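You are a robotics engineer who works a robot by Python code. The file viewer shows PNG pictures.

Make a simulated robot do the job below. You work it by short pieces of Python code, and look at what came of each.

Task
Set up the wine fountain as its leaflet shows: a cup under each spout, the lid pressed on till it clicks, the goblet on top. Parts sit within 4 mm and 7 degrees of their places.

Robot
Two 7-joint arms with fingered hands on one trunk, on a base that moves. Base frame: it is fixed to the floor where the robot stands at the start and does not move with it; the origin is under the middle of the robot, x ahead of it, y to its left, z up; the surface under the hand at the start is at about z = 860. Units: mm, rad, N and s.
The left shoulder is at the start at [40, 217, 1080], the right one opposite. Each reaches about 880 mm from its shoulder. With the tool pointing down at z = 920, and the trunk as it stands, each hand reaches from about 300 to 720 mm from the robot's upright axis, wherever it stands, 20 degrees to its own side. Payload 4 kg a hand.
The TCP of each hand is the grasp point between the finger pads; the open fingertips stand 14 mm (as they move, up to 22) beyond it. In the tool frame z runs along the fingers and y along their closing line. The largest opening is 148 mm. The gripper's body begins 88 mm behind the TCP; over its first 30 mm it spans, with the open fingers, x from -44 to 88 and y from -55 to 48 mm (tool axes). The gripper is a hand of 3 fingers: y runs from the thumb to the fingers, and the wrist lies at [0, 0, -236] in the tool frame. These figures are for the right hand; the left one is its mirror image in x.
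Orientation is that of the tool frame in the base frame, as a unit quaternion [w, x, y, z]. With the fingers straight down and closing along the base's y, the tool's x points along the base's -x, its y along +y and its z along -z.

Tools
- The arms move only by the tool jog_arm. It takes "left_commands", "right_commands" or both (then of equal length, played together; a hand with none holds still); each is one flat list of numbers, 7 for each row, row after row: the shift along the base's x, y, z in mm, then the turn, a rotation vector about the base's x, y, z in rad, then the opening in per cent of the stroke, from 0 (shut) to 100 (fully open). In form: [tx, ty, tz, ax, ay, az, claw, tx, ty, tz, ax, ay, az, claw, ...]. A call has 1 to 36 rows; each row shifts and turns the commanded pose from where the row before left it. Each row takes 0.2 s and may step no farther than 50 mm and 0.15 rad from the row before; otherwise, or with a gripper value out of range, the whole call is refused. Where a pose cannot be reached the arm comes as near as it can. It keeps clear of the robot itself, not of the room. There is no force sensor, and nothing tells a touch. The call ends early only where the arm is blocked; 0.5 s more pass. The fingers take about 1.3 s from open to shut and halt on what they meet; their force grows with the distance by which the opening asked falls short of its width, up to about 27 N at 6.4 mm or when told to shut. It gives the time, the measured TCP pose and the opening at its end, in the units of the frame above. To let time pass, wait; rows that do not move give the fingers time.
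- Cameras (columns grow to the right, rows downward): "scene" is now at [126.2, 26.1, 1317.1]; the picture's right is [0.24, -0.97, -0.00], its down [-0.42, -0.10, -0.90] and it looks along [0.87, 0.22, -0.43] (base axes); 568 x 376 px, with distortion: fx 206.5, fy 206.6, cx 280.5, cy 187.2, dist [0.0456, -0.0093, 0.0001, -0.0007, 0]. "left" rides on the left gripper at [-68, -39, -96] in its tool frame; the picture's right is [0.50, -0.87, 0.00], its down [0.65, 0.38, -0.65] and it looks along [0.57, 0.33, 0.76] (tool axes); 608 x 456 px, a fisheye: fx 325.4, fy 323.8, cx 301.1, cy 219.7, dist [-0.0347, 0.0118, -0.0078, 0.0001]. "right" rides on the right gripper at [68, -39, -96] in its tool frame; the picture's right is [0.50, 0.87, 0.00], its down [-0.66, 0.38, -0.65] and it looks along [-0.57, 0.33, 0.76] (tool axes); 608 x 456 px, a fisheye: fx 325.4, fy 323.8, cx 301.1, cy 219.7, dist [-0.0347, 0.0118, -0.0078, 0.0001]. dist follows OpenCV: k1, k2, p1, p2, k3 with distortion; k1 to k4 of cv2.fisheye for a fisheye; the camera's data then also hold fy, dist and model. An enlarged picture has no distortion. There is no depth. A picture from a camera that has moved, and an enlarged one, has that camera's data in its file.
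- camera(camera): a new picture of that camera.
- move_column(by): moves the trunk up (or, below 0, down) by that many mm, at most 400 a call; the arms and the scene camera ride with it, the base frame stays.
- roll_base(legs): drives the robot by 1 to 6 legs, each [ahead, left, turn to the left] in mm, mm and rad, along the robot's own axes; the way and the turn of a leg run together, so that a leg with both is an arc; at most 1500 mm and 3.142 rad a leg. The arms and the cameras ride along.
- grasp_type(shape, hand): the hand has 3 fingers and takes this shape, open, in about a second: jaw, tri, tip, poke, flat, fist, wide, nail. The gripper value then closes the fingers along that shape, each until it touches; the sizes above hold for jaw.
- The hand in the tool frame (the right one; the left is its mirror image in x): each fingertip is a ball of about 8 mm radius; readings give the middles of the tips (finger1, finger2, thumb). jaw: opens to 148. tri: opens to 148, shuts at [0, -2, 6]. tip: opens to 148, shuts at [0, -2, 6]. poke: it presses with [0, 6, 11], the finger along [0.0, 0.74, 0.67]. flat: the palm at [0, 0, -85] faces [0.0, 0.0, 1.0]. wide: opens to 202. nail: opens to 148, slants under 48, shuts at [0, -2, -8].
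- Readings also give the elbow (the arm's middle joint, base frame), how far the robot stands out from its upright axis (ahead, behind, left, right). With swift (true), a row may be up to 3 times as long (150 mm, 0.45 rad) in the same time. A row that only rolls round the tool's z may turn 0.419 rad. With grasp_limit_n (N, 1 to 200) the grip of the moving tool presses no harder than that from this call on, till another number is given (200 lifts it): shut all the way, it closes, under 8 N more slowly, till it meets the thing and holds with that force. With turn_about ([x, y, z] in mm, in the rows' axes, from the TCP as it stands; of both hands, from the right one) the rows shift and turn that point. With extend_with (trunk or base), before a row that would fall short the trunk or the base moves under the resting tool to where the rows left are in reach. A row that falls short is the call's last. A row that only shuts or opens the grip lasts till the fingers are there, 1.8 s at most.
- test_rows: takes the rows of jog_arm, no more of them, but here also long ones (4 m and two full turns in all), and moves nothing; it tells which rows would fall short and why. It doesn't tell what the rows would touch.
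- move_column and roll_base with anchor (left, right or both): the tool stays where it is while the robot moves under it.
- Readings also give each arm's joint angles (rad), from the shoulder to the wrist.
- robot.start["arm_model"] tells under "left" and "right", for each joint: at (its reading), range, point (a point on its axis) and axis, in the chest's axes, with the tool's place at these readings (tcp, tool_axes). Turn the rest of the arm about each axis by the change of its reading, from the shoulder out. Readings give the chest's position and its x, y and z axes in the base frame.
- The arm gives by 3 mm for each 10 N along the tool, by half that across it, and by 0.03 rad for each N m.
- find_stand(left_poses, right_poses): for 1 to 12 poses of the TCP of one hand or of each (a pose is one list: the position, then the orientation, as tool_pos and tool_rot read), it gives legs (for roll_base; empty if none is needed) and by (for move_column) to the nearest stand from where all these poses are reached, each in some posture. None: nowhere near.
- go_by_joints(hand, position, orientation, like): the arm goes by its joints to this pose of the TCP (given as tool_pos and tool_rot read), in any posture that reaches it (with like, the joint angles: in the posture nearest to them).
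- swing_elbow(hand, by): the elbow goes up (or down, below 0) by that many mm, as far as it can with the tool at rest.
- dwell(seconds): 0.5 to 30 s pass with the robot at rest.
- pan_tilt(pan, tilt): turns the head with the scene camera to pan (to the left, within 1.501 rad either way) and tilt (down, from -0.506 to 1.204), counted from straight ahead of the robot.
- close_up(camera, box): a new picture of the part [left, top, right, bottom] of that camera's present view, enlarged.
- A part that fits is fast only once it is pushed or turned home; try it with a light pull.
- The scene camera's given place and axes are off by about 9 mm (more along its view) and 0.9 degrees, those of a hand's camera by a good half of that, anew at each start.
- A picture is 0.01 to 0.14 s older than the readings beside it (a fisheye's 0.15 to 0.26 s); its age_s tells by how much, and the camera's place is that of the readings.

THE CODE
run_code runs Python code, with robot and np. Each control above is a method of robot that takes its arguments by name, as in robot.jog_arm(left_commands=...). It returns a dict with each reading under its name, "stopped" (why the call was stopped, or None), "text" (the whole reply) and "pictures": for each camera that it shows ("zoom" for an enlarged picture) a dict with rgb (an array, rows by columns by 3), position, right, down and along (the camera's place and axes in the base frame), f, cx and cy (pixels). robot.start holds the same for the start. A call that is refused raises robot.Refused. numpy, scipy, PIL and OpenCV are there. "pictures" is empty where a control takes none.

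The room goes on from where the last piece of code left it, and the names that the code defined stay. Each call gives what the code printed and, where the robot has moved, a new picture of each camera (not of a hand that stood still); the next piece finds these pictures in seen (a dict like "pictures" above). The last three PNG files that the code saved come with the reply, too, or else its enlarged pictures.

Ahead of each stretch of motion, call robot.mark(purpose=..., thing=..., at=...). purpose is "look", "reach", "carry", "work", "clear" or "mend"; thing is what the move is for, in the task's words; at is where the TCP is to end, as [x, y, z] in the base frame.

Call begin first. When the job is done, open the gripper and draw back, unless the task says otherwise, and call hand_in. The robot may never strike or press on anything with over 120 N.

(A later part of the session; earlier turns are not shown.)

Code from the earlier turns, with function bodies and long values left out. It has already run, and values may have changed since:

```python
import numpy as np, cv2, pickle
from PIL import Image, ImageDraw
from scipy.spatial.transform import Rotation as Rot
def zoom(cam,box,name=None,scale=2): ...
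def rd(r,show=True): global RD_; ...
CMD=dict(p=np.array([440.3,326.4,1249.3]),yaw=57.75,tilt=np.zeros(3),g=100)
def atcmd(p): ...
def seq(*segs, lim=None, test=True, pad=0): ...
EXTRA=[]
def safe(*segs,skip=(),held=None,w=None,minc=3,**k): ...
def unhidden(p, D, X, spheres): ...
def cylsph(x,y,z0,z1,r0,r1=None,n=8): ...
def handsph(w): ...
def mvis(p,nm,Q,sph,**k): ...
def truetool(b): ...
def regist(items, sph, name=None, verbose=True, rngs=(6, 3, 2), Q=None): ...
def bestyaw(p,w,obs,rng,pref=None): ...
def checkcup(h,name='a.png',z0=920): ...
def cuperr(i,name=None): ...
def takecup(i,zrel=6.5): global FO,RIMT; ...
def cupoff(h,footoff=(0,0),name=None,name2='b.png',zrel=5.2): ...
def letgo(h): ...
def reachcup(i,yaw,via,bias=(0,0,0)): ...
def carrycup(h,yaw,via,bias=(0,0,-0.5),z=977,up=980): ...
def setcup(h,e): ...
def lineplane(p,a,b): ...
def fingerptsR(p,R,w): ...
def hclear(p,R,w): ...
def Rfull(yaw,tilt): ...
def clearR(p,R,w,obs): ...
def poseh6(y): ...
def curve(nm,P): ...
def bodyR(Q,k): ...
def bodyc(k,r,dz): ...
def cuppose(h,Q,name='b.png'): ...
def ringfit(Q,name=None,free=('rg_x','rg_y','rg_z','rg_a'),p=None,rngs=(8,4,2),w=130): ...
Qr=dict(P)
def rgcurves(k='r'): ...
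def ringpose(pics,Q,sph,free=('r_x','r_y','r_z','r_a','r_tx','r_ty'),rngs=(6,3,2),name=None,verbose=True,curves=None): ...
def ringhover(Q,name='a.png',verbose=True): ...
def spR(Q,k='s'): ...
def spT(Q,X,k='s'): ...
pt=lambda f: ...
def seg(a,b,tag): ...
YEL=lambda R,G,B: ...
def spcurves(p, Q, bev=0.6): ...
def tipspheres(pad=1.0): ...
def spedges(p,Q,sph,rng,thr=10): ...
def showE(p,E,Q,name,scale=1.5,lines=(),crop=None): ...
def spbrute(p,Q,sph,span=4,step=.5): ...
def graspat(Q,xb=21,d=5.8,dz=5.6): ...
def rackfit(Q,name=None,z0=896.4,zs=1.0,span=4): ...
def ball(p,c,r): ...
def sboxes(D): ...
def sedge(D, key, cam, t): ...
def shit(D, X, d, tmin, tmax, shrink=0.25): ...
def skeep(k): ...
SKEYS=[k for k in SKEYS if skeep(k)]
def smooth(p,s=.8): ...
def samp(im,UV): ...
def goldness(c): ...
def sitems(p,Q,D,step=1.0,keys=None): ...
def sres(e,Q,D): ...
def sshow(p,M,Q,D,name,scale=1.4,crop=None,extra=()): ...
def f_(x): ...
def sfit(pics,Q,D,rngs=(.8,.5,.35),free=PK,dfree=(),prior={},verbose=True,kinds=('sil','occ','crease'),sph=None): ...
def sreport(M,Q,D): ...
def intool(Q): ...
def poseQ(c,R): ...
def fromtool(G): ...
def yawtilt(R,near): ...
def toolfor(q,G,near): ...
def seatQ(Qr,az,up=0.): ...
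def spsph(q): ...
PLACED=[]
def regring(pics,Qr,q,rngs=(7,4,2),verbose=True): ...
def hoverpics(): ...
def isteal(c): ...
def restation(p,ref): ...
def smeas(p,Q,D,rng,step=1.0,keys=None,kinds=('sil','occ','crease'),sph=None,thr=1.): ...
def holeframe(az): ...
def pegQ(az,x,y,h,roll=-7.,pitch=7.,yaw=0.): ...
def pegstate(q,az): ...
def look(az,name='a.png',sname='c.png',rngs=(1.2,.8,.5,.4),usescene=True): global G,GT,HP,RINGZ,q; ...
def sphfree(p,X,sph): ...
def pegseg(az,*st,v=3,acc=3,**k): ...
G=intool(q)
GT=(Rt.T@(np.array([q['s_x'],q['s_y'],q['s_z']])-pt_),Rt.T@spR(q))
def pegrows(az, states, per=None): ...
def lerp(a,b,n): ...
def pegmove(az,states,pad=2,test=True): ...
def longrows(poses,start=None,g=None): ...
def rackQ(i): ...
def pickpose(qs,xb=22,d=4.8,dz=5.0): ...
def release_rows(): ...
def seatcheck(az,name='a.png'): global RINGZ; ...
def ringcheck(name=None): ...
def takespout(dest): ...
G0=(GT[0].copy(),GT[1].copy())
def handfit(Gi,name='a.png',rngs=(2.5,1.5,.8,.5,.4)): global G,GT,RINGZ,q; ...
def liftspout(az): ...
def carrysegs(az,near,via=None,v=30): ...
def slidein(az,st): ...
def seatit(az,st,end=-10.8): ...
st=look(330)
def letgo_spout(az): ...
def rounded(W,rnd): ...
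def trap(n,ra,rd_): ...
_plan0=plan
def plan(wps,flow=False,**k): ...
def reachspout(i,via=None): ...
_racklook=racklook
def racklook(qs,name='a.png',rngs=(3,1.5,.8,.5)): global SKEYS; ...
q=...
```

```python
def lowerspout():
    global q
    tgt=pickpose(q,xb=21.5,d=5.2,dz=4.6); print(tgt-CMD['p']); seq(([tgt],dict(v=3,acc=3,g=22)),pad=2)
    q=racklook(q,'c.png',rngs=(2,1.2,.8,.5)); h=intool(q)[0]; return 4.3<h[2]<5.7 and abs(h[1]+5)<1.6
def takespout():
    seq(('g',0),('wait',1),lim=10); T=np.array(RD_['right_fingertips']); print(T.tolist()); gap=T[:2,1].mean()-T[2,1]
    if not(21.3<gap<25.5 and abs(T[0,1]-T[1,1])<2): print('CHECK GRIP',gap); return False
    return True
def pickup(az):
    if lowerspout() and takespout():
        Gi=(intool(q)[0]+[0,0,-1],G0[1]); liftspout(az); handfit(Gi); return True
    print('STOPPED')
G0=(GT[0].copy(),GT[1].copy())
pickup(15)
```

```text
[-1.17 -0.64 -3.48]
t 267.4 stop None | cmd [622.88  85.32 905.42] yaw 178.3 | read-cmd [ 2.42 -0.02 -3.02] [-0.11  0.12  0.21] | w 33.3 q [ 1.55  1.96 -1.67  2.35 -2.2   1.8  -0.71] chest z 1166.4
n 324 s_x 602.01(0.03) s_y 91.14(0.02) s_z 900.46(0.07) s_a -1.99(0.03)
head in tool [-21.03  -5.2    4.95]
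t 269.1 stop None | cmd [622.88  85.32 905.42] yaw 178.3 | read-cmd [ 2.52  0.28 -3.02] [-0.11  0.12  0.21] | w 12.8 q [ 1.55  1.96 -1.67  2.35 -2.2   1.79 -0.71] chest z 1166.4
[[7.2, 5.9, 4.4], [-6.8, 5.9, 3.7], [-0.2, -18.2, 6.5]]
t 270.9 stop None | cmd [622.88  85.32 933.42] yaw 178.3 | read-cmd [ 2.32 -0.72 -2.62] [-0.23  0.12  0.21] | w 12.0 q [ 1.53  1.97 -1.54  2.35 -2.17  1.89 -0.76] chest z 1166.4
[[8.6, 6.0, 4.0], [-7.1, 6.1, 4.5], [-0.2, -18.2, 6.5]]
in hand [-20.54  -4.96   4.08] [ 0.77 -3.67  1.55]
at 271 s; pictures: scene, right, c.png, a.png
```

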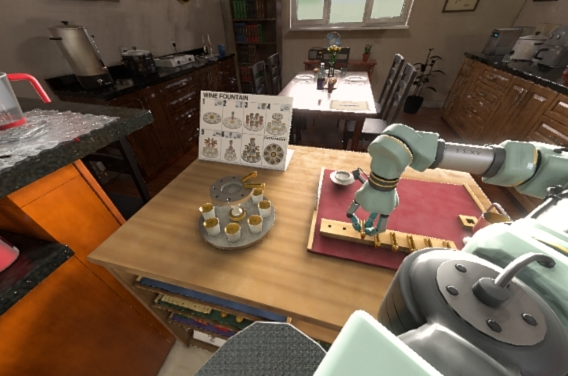

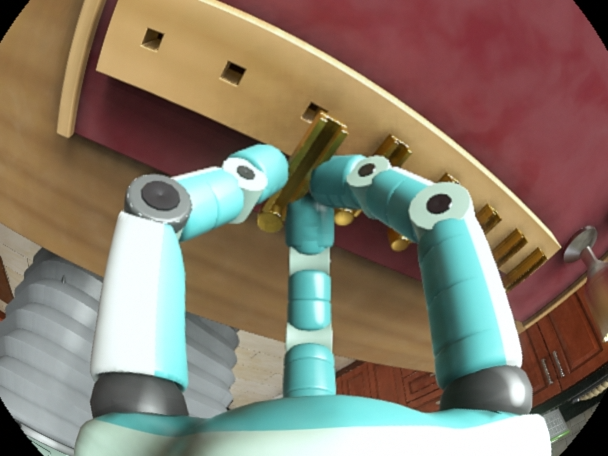

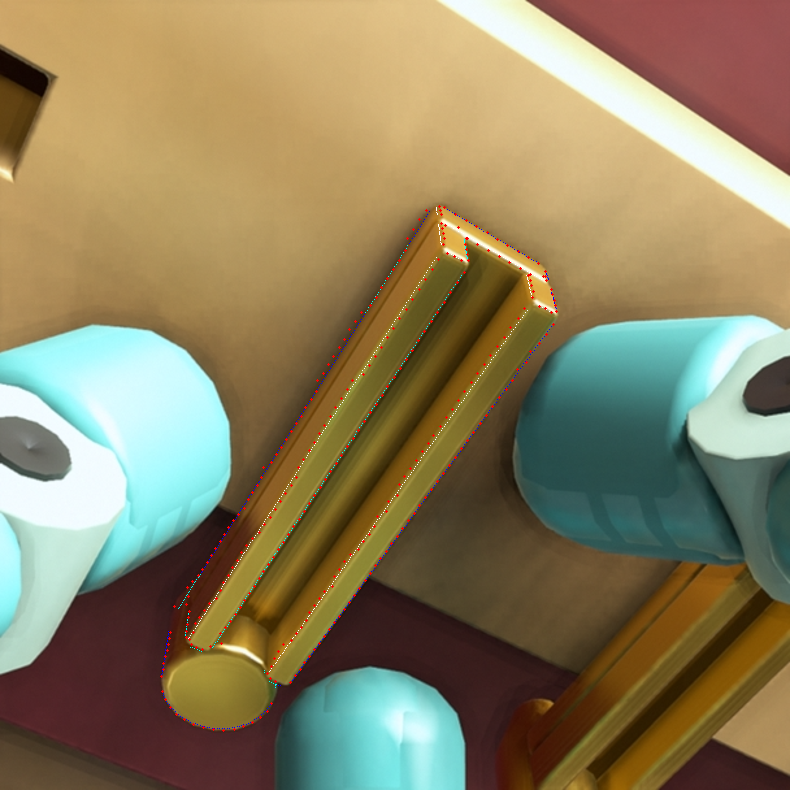

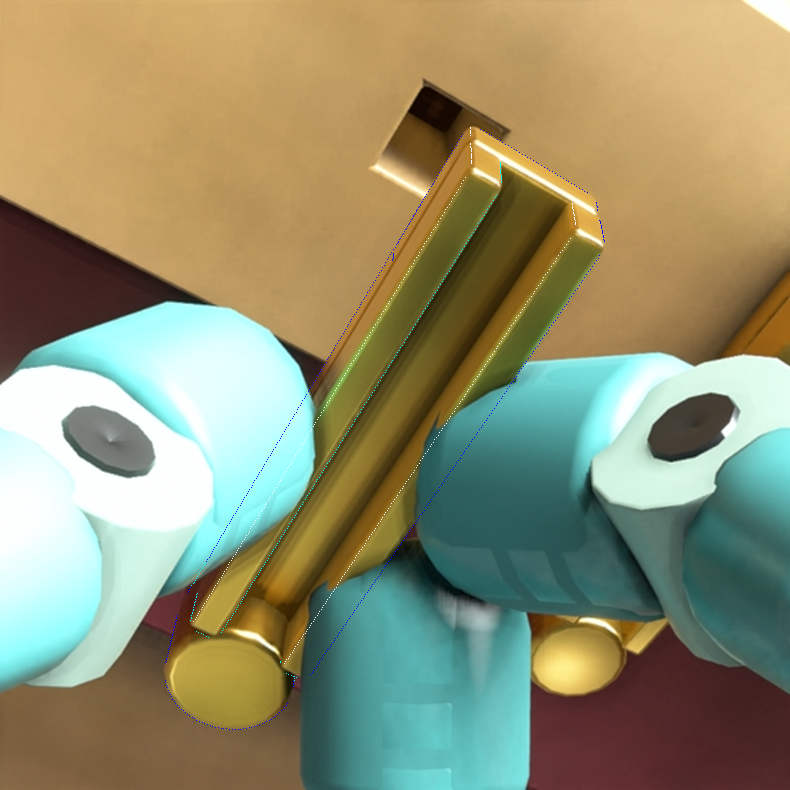

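```python
def carryspout(az,near=None,via=None):
    near=az if near is None else near; err=np.array([1.5,-2.2,-1.])
    p,y,t=toolfor(pegQ(az,-4.5,-4.5,9.),G,near); p=p-err; p2=toolfor(pegQ(az,-8,-8,26.),G,near)[0]-err
    via=via if via is not None else [np.r_[CMD['p'][0]*.45+p[0]*.55,330,1054]]
    sg=([CMD['p']+[0,20,60]]+via+[p2,p],dict(flow=True,yaw=y,tilt=t,v=34,skip=(1,3),ease=8))
    nrow=len(plan(sg[0],**sg[1])[0])//7; print('rows',nrow)
    r=safe(sg,held=(36,26),pad=min(4,36-nrow))
    if r and nrow>33: rd(robot.dwell(seconds=.5))
    return r
if carryspout(15): st=look(15)
```

```text
rows 27
clear fingers 22.8 [ 706.68  497.1  1032.29] | held 11.3 [ 706.68  497.1  1032.29]
t 277.1 stop None | cmd [ 706.68  497.1  1032.29] yaw 13.6 | read-cmd [ 1.72  1.3  -1.59] [ 0.03 -0.12  0.32] | w 12.0 q [ 1.62  0.78 -1.32  1.35 -2.47  2.21  2.1 ] chest z 1168.3
n 722 med px 0.22 out 0.01

true-cmd [ 2.82  0.08 -1.89] [ 0.4  -0.07  0.18]
if unslipped: peg x -6.45 y -6.48 h 8.01 | roll -7.4 pitch 7.2 yaw 0.2
n [58, 18, 78] peg x -6.01 y -6.31 h 8.48 | roll -7.5 pitch 6.6 yaw 0.1
at 277 s; pictures: scene, right, a.png
```

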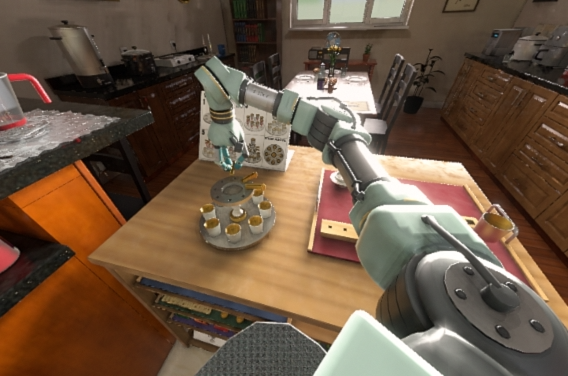

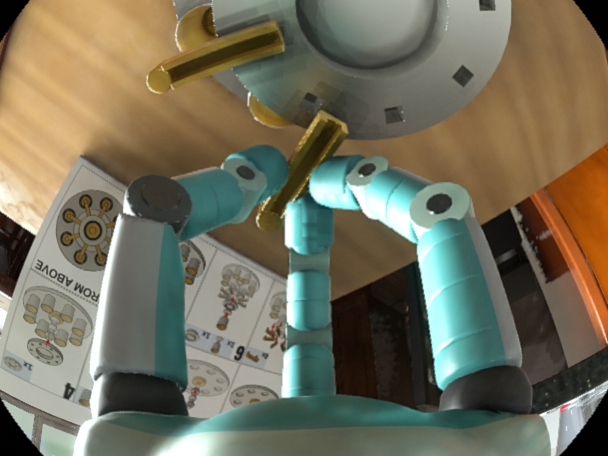

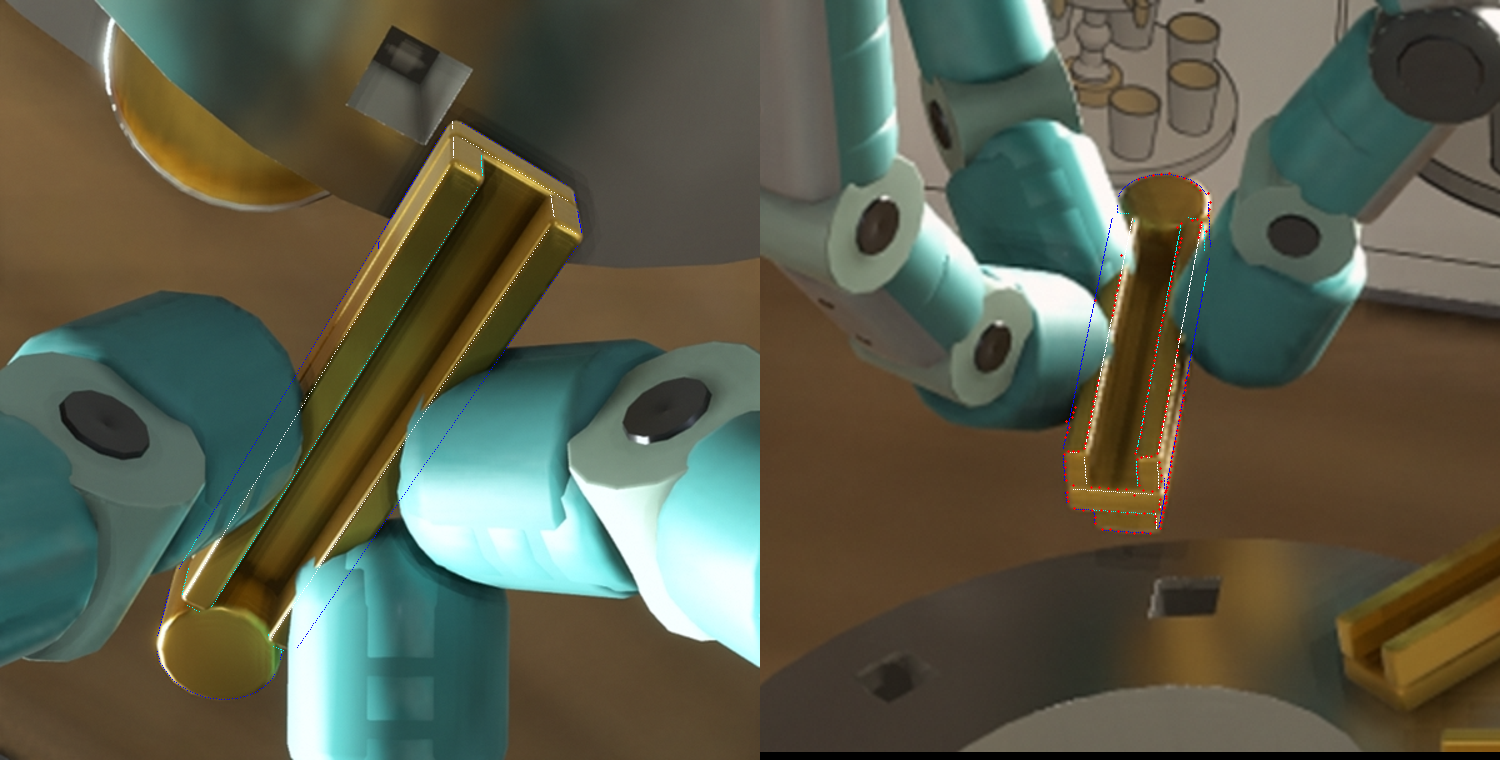

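```python
def slidein(az,st):
    m1=[min(-.9,st[0]+.9),min(-.7,st[1]+1),-.8,-7,7,0]; m2=[.55,.65,-2.5,-6.5,6.5,0]
    pegmove(az,lerp(st,m1,2)+lerp(m1,m2,2),pad=3)
def approach(az):
    global st
    pegmove(az,lerp(st,[-2.3,-2.1,1.7,-7,7,0],4),pad=3); st=look(az,'b.png')
    if -4.2<st[0]<-.6 and -4.2<st[1]<-.6 and -.3<st[2]<3.8 and abs(st[3]+7)<2 and abs(st[4]-7)<2: slidein(az,st); st=look(az)
    else: print('STOPPED above the hole')
approach(15)
```

```text
t 278.6 stop None | cmd [ 703.91  492.22 1025.58] yaw 13.5 | read-cmd [ 0.89  0.28 -2.78] [-0.19  0.35  0.34] | w 12.0 q [ 1.6   0.79 -1.32  1.38 -2.47  2.21  2.12] chest z 1168.3
n 693 med px 0.2 out 0.01

true-cmd [ 2.28 -0.82 -1.74] [0.21 0.28 0.31]
if unslipped: peg x -1.36 y -1.32 h 1.98 | roll -6.9 pitch 6.6 yaw 0.1
n [60, 20, 77] peg x -1.53 y -1.41 h 1.72 | roll -6.9 pitch 6.9 yaw -0.0
t 280.3 stop None | cmd [ 702.55  489.97 1021.19] yaw 13.5 | read-cmd [ 1.05 -0.17 -1.99] [-0.02 -0.18  0.25] | w 12.0 q [ 1.6   0.8  -1.32  1.39 -2.48  2.22  2.12] chest z 1168.3
n 686 med px 0.19 out 0.01

true-cmd [ 2.46 -0.68 -1.09] [ 0.19 -0.04  0.25]
if unslipped: peg x 0.19 y 0.58 h -1.94 | roll -6.4 pitch 6.8 yaw -0.0
n [49, 19, 59] peg x 0.33 y 0.42 h -1.54 | roll -6.7 pitch 6.2 yaw -0.4
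at 280 s; pictures: scene, right, b.png, a.png
```

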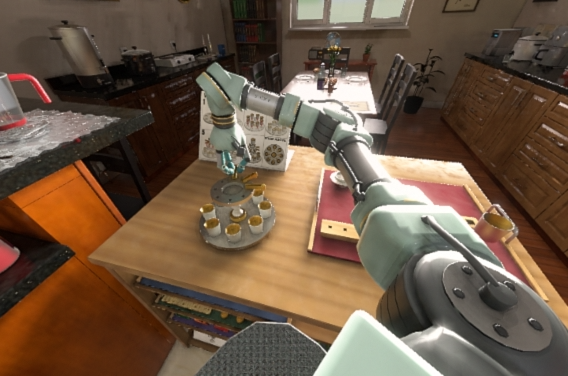

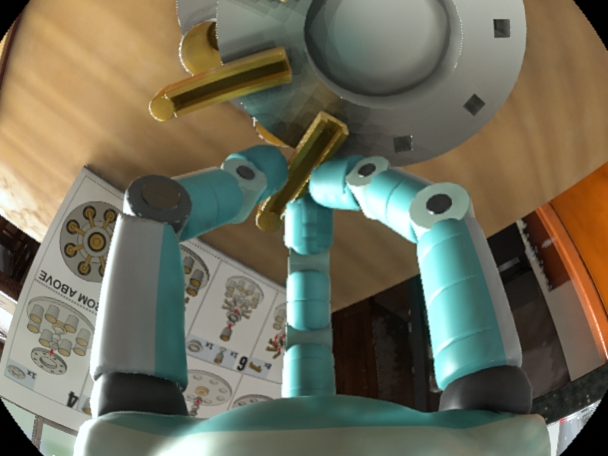

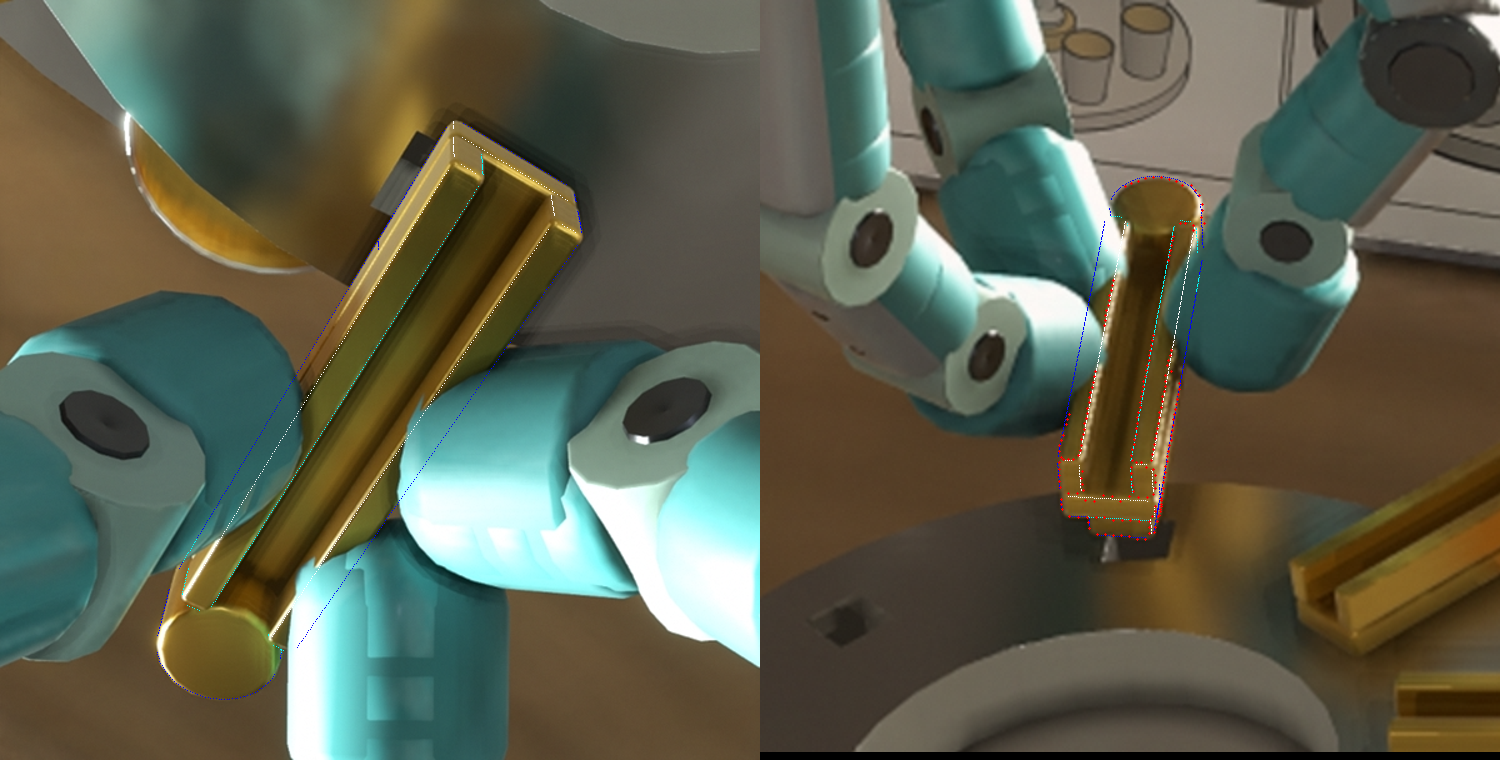

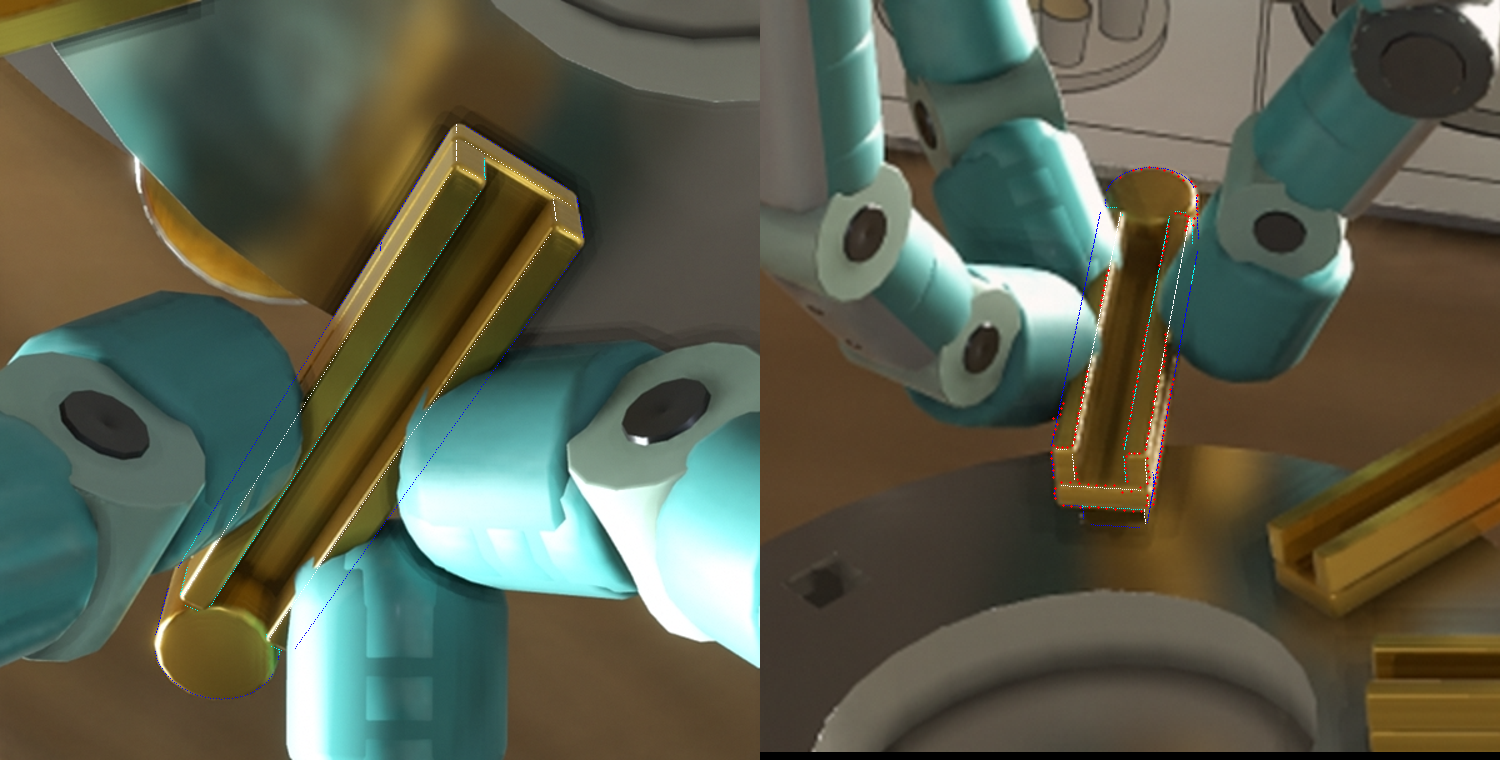

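```python
def pushhome(az):
    global st
    m1=[.15,.15,-2.8,-3.3,3,0]; m2=[0,0,-5,-.3,.3,0]
    pegmove(az,lerp(st,m1,2)+lerp(m1,m2,2),pad=2); st=look(az,'b.png')
    if st[2]<-2.6 and abs(st[3])<2.5 and abs(st[4])<3: pegmove(az,lerp(st,[0,0,-11.1,0,0,0],3),pad=2); st=look(az); return st[2]<-10.3
    print('STOPPED at the mouth')
print(pushhome(15))
```

```text
t 282.0 stop None | cmd [ 704.58  494.3  1014.62] yaw 14.5 | read-cmd [ 0.62  0.1  -1.92] [ 0.06  0.08 -0.06] | w 11.8 q [ 1.65  0.69 -1.44  1.16 -2.44  2.3   1.95] chest z 1168.3
n 665 med px 0.21 out 0.02

true-cmd [ 2.56 -1.2  -1.92] [ 0.29  0.16 -0.72]
if unslipped: peg x 0.09 y 0.05 h -5.72 | roll -0.4 pitch 0.2 yaw -1.0
n [49, 20, 48] peg x 0.11 y 0.04 h -5.69 | roll -0.3 pitch -0.2 yaw -0.7
t 283.2 stop None | cmd [ 704.38  494.65 1009.22] yaw 15.3 | read-cmd [ 0.62 -0.45 -3.02] [-0.28 -0.12  0.16] | w 11.8 q [ 1.65  0.69 -1.45  1.17 -2.44  2.29  1.95] chest z 1168.3
n 627 med px 0.22 out 0.02

true-cmd [ 2.38 -1.1  -1.81] [ 0.04 -0.26 -0.46]
if unslipped: peg x 0.01 y 0.13 h -11.13 | roll 0.4 pitch 0.3 yaw 0.3
n [17, 19, 31] peg x -0.03 y 0.03 h -10.87 | roll -0.5 pitch -0.0 yaw -0.2
True
at 283 s; pictures: scene, right, b.png, a.png
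```

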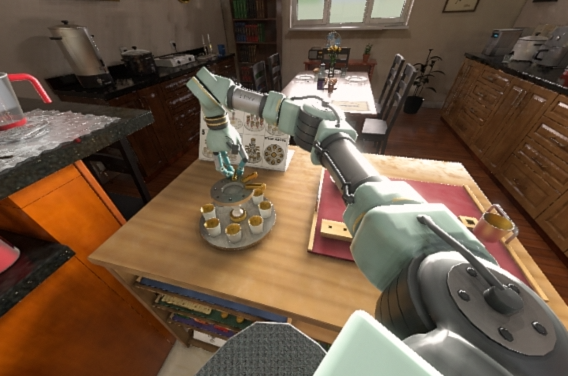

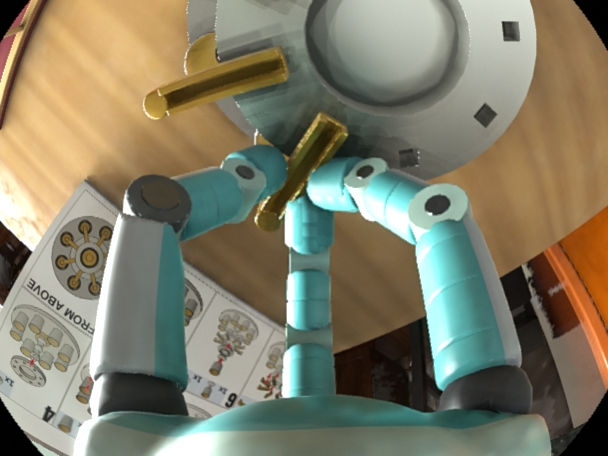

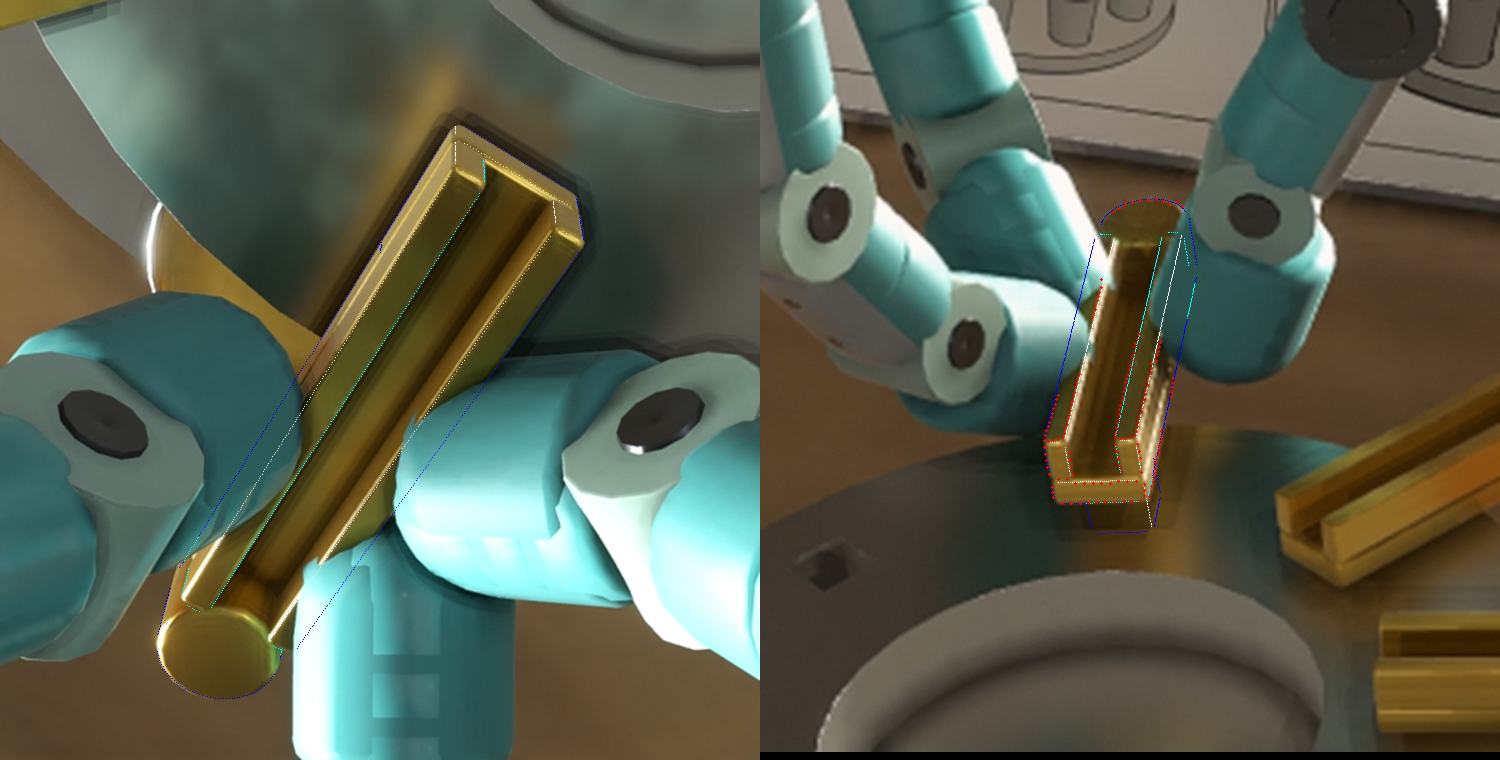

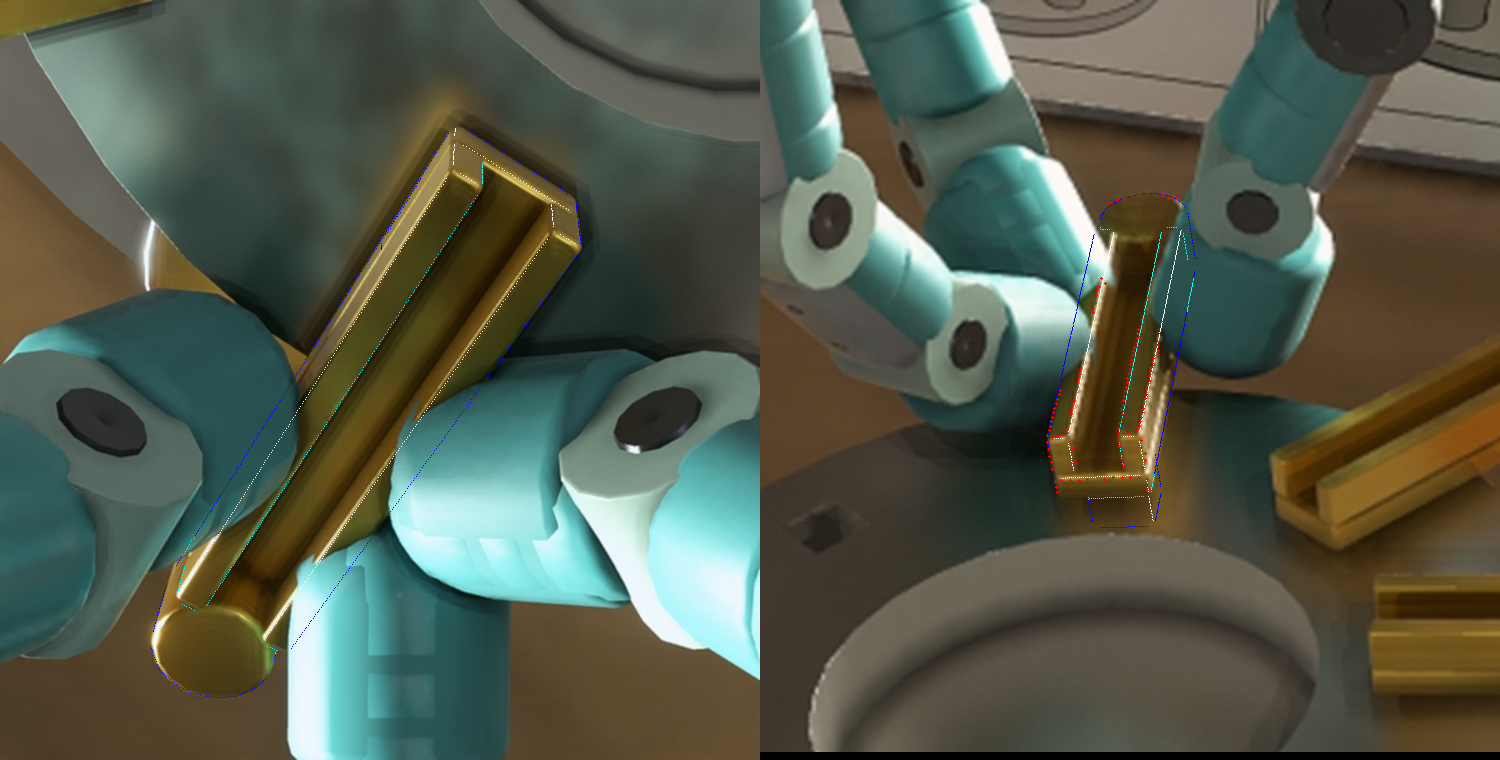

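```python
import os
def nextspout(az,i,aznext,via=None):
    global q
    letgo_spout(az); qs=seatcheck(az,'x.jpg'); s_=pegstate(qs,az)
    if not(s_[2]<-9.8 and abs(s_[3])<4 and abs(s_[4])<4): print('CHECK SEAT'); Image.open('x.jpg').save('a.png'); return
    if reachspout(i,via):
        q=racklook(rackQ(i),'y.jpg'); h=intool(q)[0]
        if 6<h[2]<12 and abs(h[1]+5)<3: pickup(aznext)
        else: print('CHECK RACK'); Image.open('y.jpg').save('a.png')
def lowerspout():
    global q
    tgt=pickpose(q,xb=21.5,d=5.2,dz=4.6); print(tgt-CMD['p']); seq(([tgt],dict(v=3,acc=3,g=22)),pad=2)
    q=racklook(q,'y.jpg',rngs=(2,1.2,.8,.5)); h=intool(q)[0]; return 4.3<h[2]<5.7 and abs(h[1]+5)<1.6
nextspout(15,3,60)
```

```text
t 285.6 stop None | cmd [ 704.38  494.65 1031.22] yaw 15.3 | read-cmd [ 1.62 -0.75 -2.92] [-0.29 -0.01 -0.08] | w 37.9 q [ 1.7   0.68 -1.47  1.15 -2.44  2.33  1.92] chest z 1168.3
n 651 med px 0.22 out 0.02

peg x -0.70 y -1.01 h -11.50 | roll -0.0 pitch -2.0 yaw 0.9
peg x -0.70 y -1.01 h -11.50 | roll -0.0 pitch -2.0 yaw 0.9
rows 26
clear fingers 12.6 [ 702.23  481.51 1031.57] | held 99.0 None
t 291.5 stop None | cmd [622.85  43.01 908.9 ] yaw 178.3 | read-cmd [ 0.75  0.59 -3.6 ] [ 0.    0.23 -0.02] | w 38.0 q [ 1.79  2.11 -1.78  2.33 -2.33  1.99 -0.95] chest z 1170.0
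n 320 s_x 602.08(0.03) s_y 47.36(0.02) s_z 901.42(0.06) s_a -1.60(0.03)
head in tool [-20.89  -3.73   7.48]
[ 0.58 -1.45 -2.88]
t 292.4 stop None | cmd [623.43  41.56 906.02] yaw 178.3 | read-cmd [-0.53 -0.46 -3.52] [ 0.    0.   -0.02] | w 31.3 q [ 1.79  2.11 -1.8   2.33 -2.33  1.98 -0.96] chest z 1170.0
n 313 s_x 601.71(0.03) s_y 47.25(0.02) s_z 901.31(0.07) s_a -1.83(0.03)
head in tool [-21.88  -5.04   4.71]
t 293.5 stop None | cmd [623.43  41.56 906.02] yaw 178.3 | read-cmd [-0.73 -0.66 -3.32] [ 0.    0.23 -0.13] | w 16.3 q [ 1.79  2.11 -1.8   2.33 -2.33  1.98 -0.96] chest z 1170.0
[[14.2, 7.3, 5.2], [-11.7, 8.4, 7.6], [-0.3, -18.3, 6.2]]
CHECK GRIP 26.15
STOPPED
at 294 s; pictures: scene, right, 815_zoom.png, 818_zoom.png, 821_zoom.png
```

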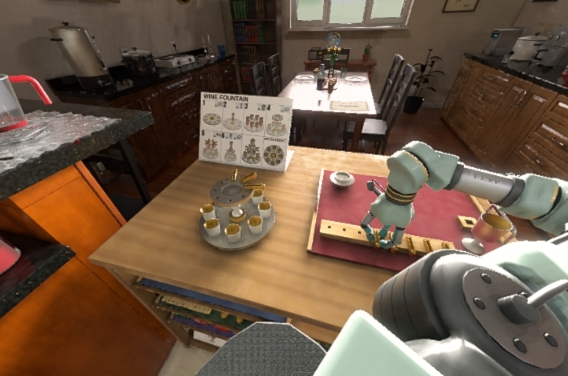

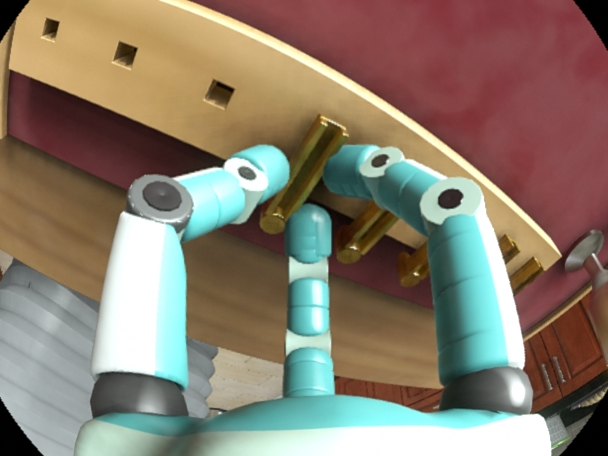

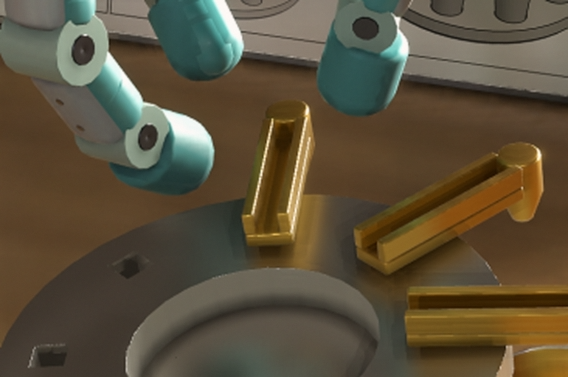

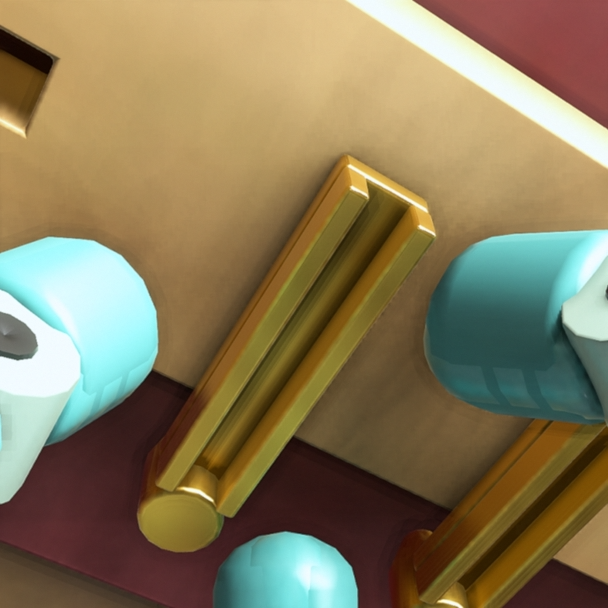

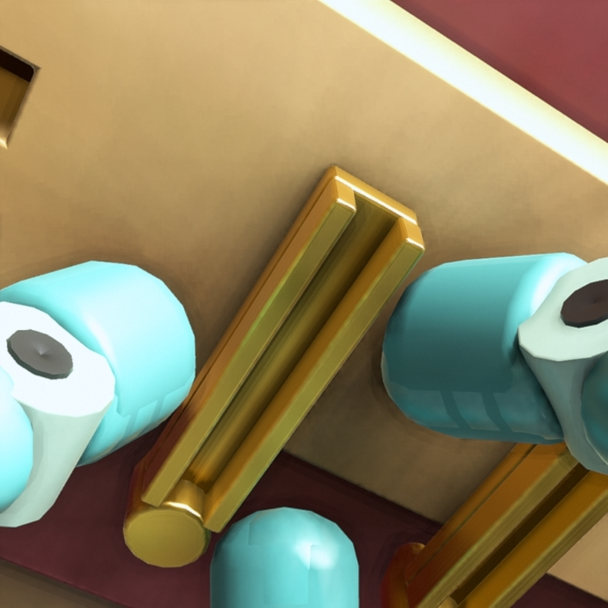

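```python
rd(robot.dwell(seconds=.6)); print(RD_['right_fingertips'])
im=Image.open('x.jpg'); im.resize((1100,557)).save('a.png'); n=atcmd(zoom('right',[225,75,395,245],'c.png',1.1))
```

```text
t 294.1 stop None | cmd [623.43  41.56 906.02] yaw 178.3 | read-cmd [-1.83 -0.06 -3.22] [ 0.01  0.34 -0.13] | w 14.7 q [ 1.79  2.11 -1.8   2.33 -2.33  1.98 -0.96] chest z 1171.2
[[5.1, 6.6, 3.2], [-11.3, 7.2, 5.9], [-0.2, -16.9, 6.1]]
at 294 s; pictures: scene, a.png, c.png
```

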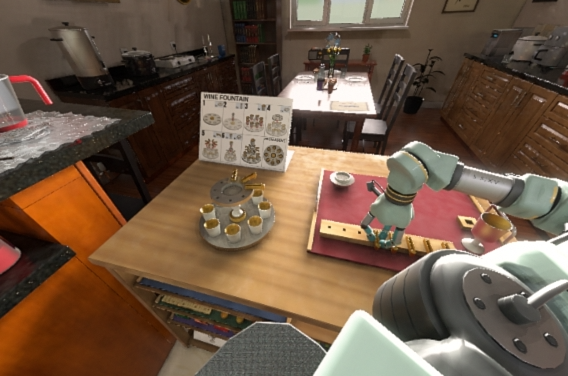

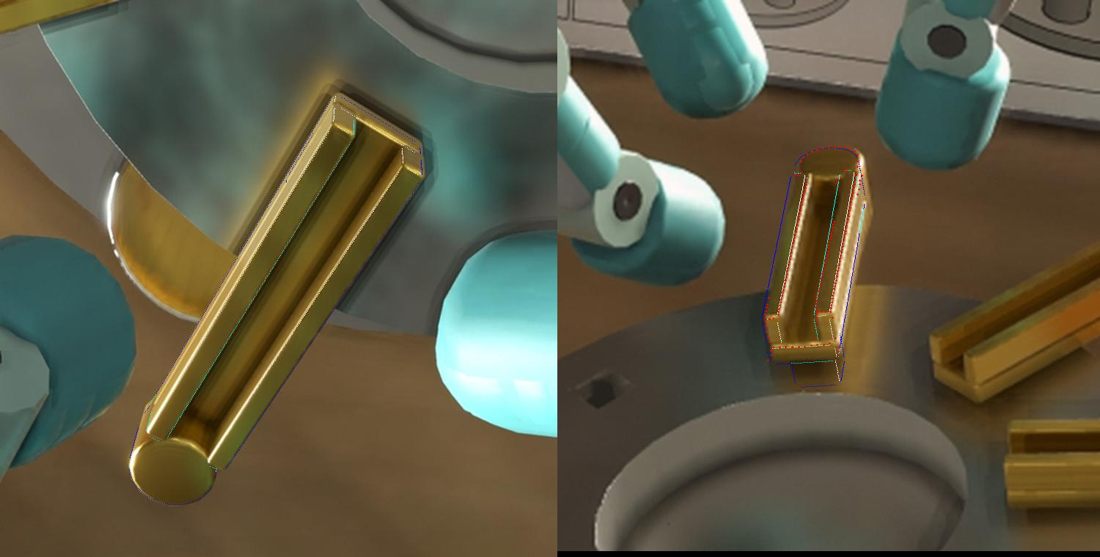

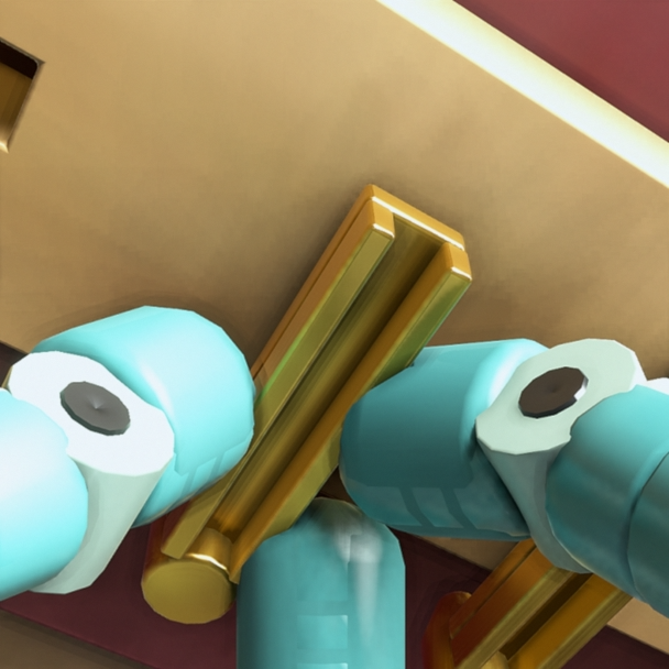

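```python
def takespout():
    seq(('g',0),('wait',3),lim=10); T=np.array(RD_['right_fingertips']); print(T.tolist()); gap=T[:2,1].mean()-T[2,1]
    if not(21.3<gap<26.5 and abs(T[0,1]-T[1,1])<2 and T[2,1]>-21): print('CHECK GRIP',gap); return False
    return True
def inhand_ok():
    e=Rot.from_matrix(np.diag([1,-1,-1])@G[1]).as_euler('ZXY',degrees=True); return abs(e[0])<5 and abs(e[1]+4)<6 and abs(e[2]-3)<6.5 and 1.5<G[0][2]<6.5
Gi=(intool(q)[0]+[0,0,-1],G0[1]); liftspout(60); handfit(Gi,'b.png')
if inhand_ok() and carryspout(60): st=look(60)
```

```text
t 295.5 stop None | cmd [623.43  41.56 934.02] yaw 178.3 | read-cmd [ 0.97 -0.36 -2.82] [ 0.    0.23 -0.13] | w 14.2 q [ 1.76  2.1  -1.66  2.33 -2.29  2.08 -1.  ] chest z 1169.0
[[5.3, 6.4, 2.3], [-6.6, 6.1, 4.0], [0.0, -17.0, 5.7]]
in hand [-21.68  -4.3    3.73] [ 0.43 -3.78  7.07]
rows 22
clear fingers 24.6 [ 670.05  535.94 1033.96] | held 12.1 [ 670.05  535.94 1033.96]
t 300.8 stop None | cmd [ 670.05  535.94 1033.96] yaw 59.5 | read-cmd [ 0.35 -0.24 -2.56] [-0.17  0.11  0.45] | w 14.2 q [ 1.67  0.63 -1.41  1.13 -2.33  2.23  1.26] chest z 1169.6
n 742 med px 0.22 out 0.02

true-cmd [ 3.6   0.37 -2.03] [-0.08  0.26 -1.06]
if unslipped: peg x -7.65 y -4.36 h 8.02 | roll -7.2 pitch 6.8 yaw -1.1
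n [57, 23, 26] peg x -8.20 y -4.35 h 7.44 | roll -7.2 pitch 9.4 yaw -2.1
at 301 s; pictures: scene, right, b.png, a.png
```

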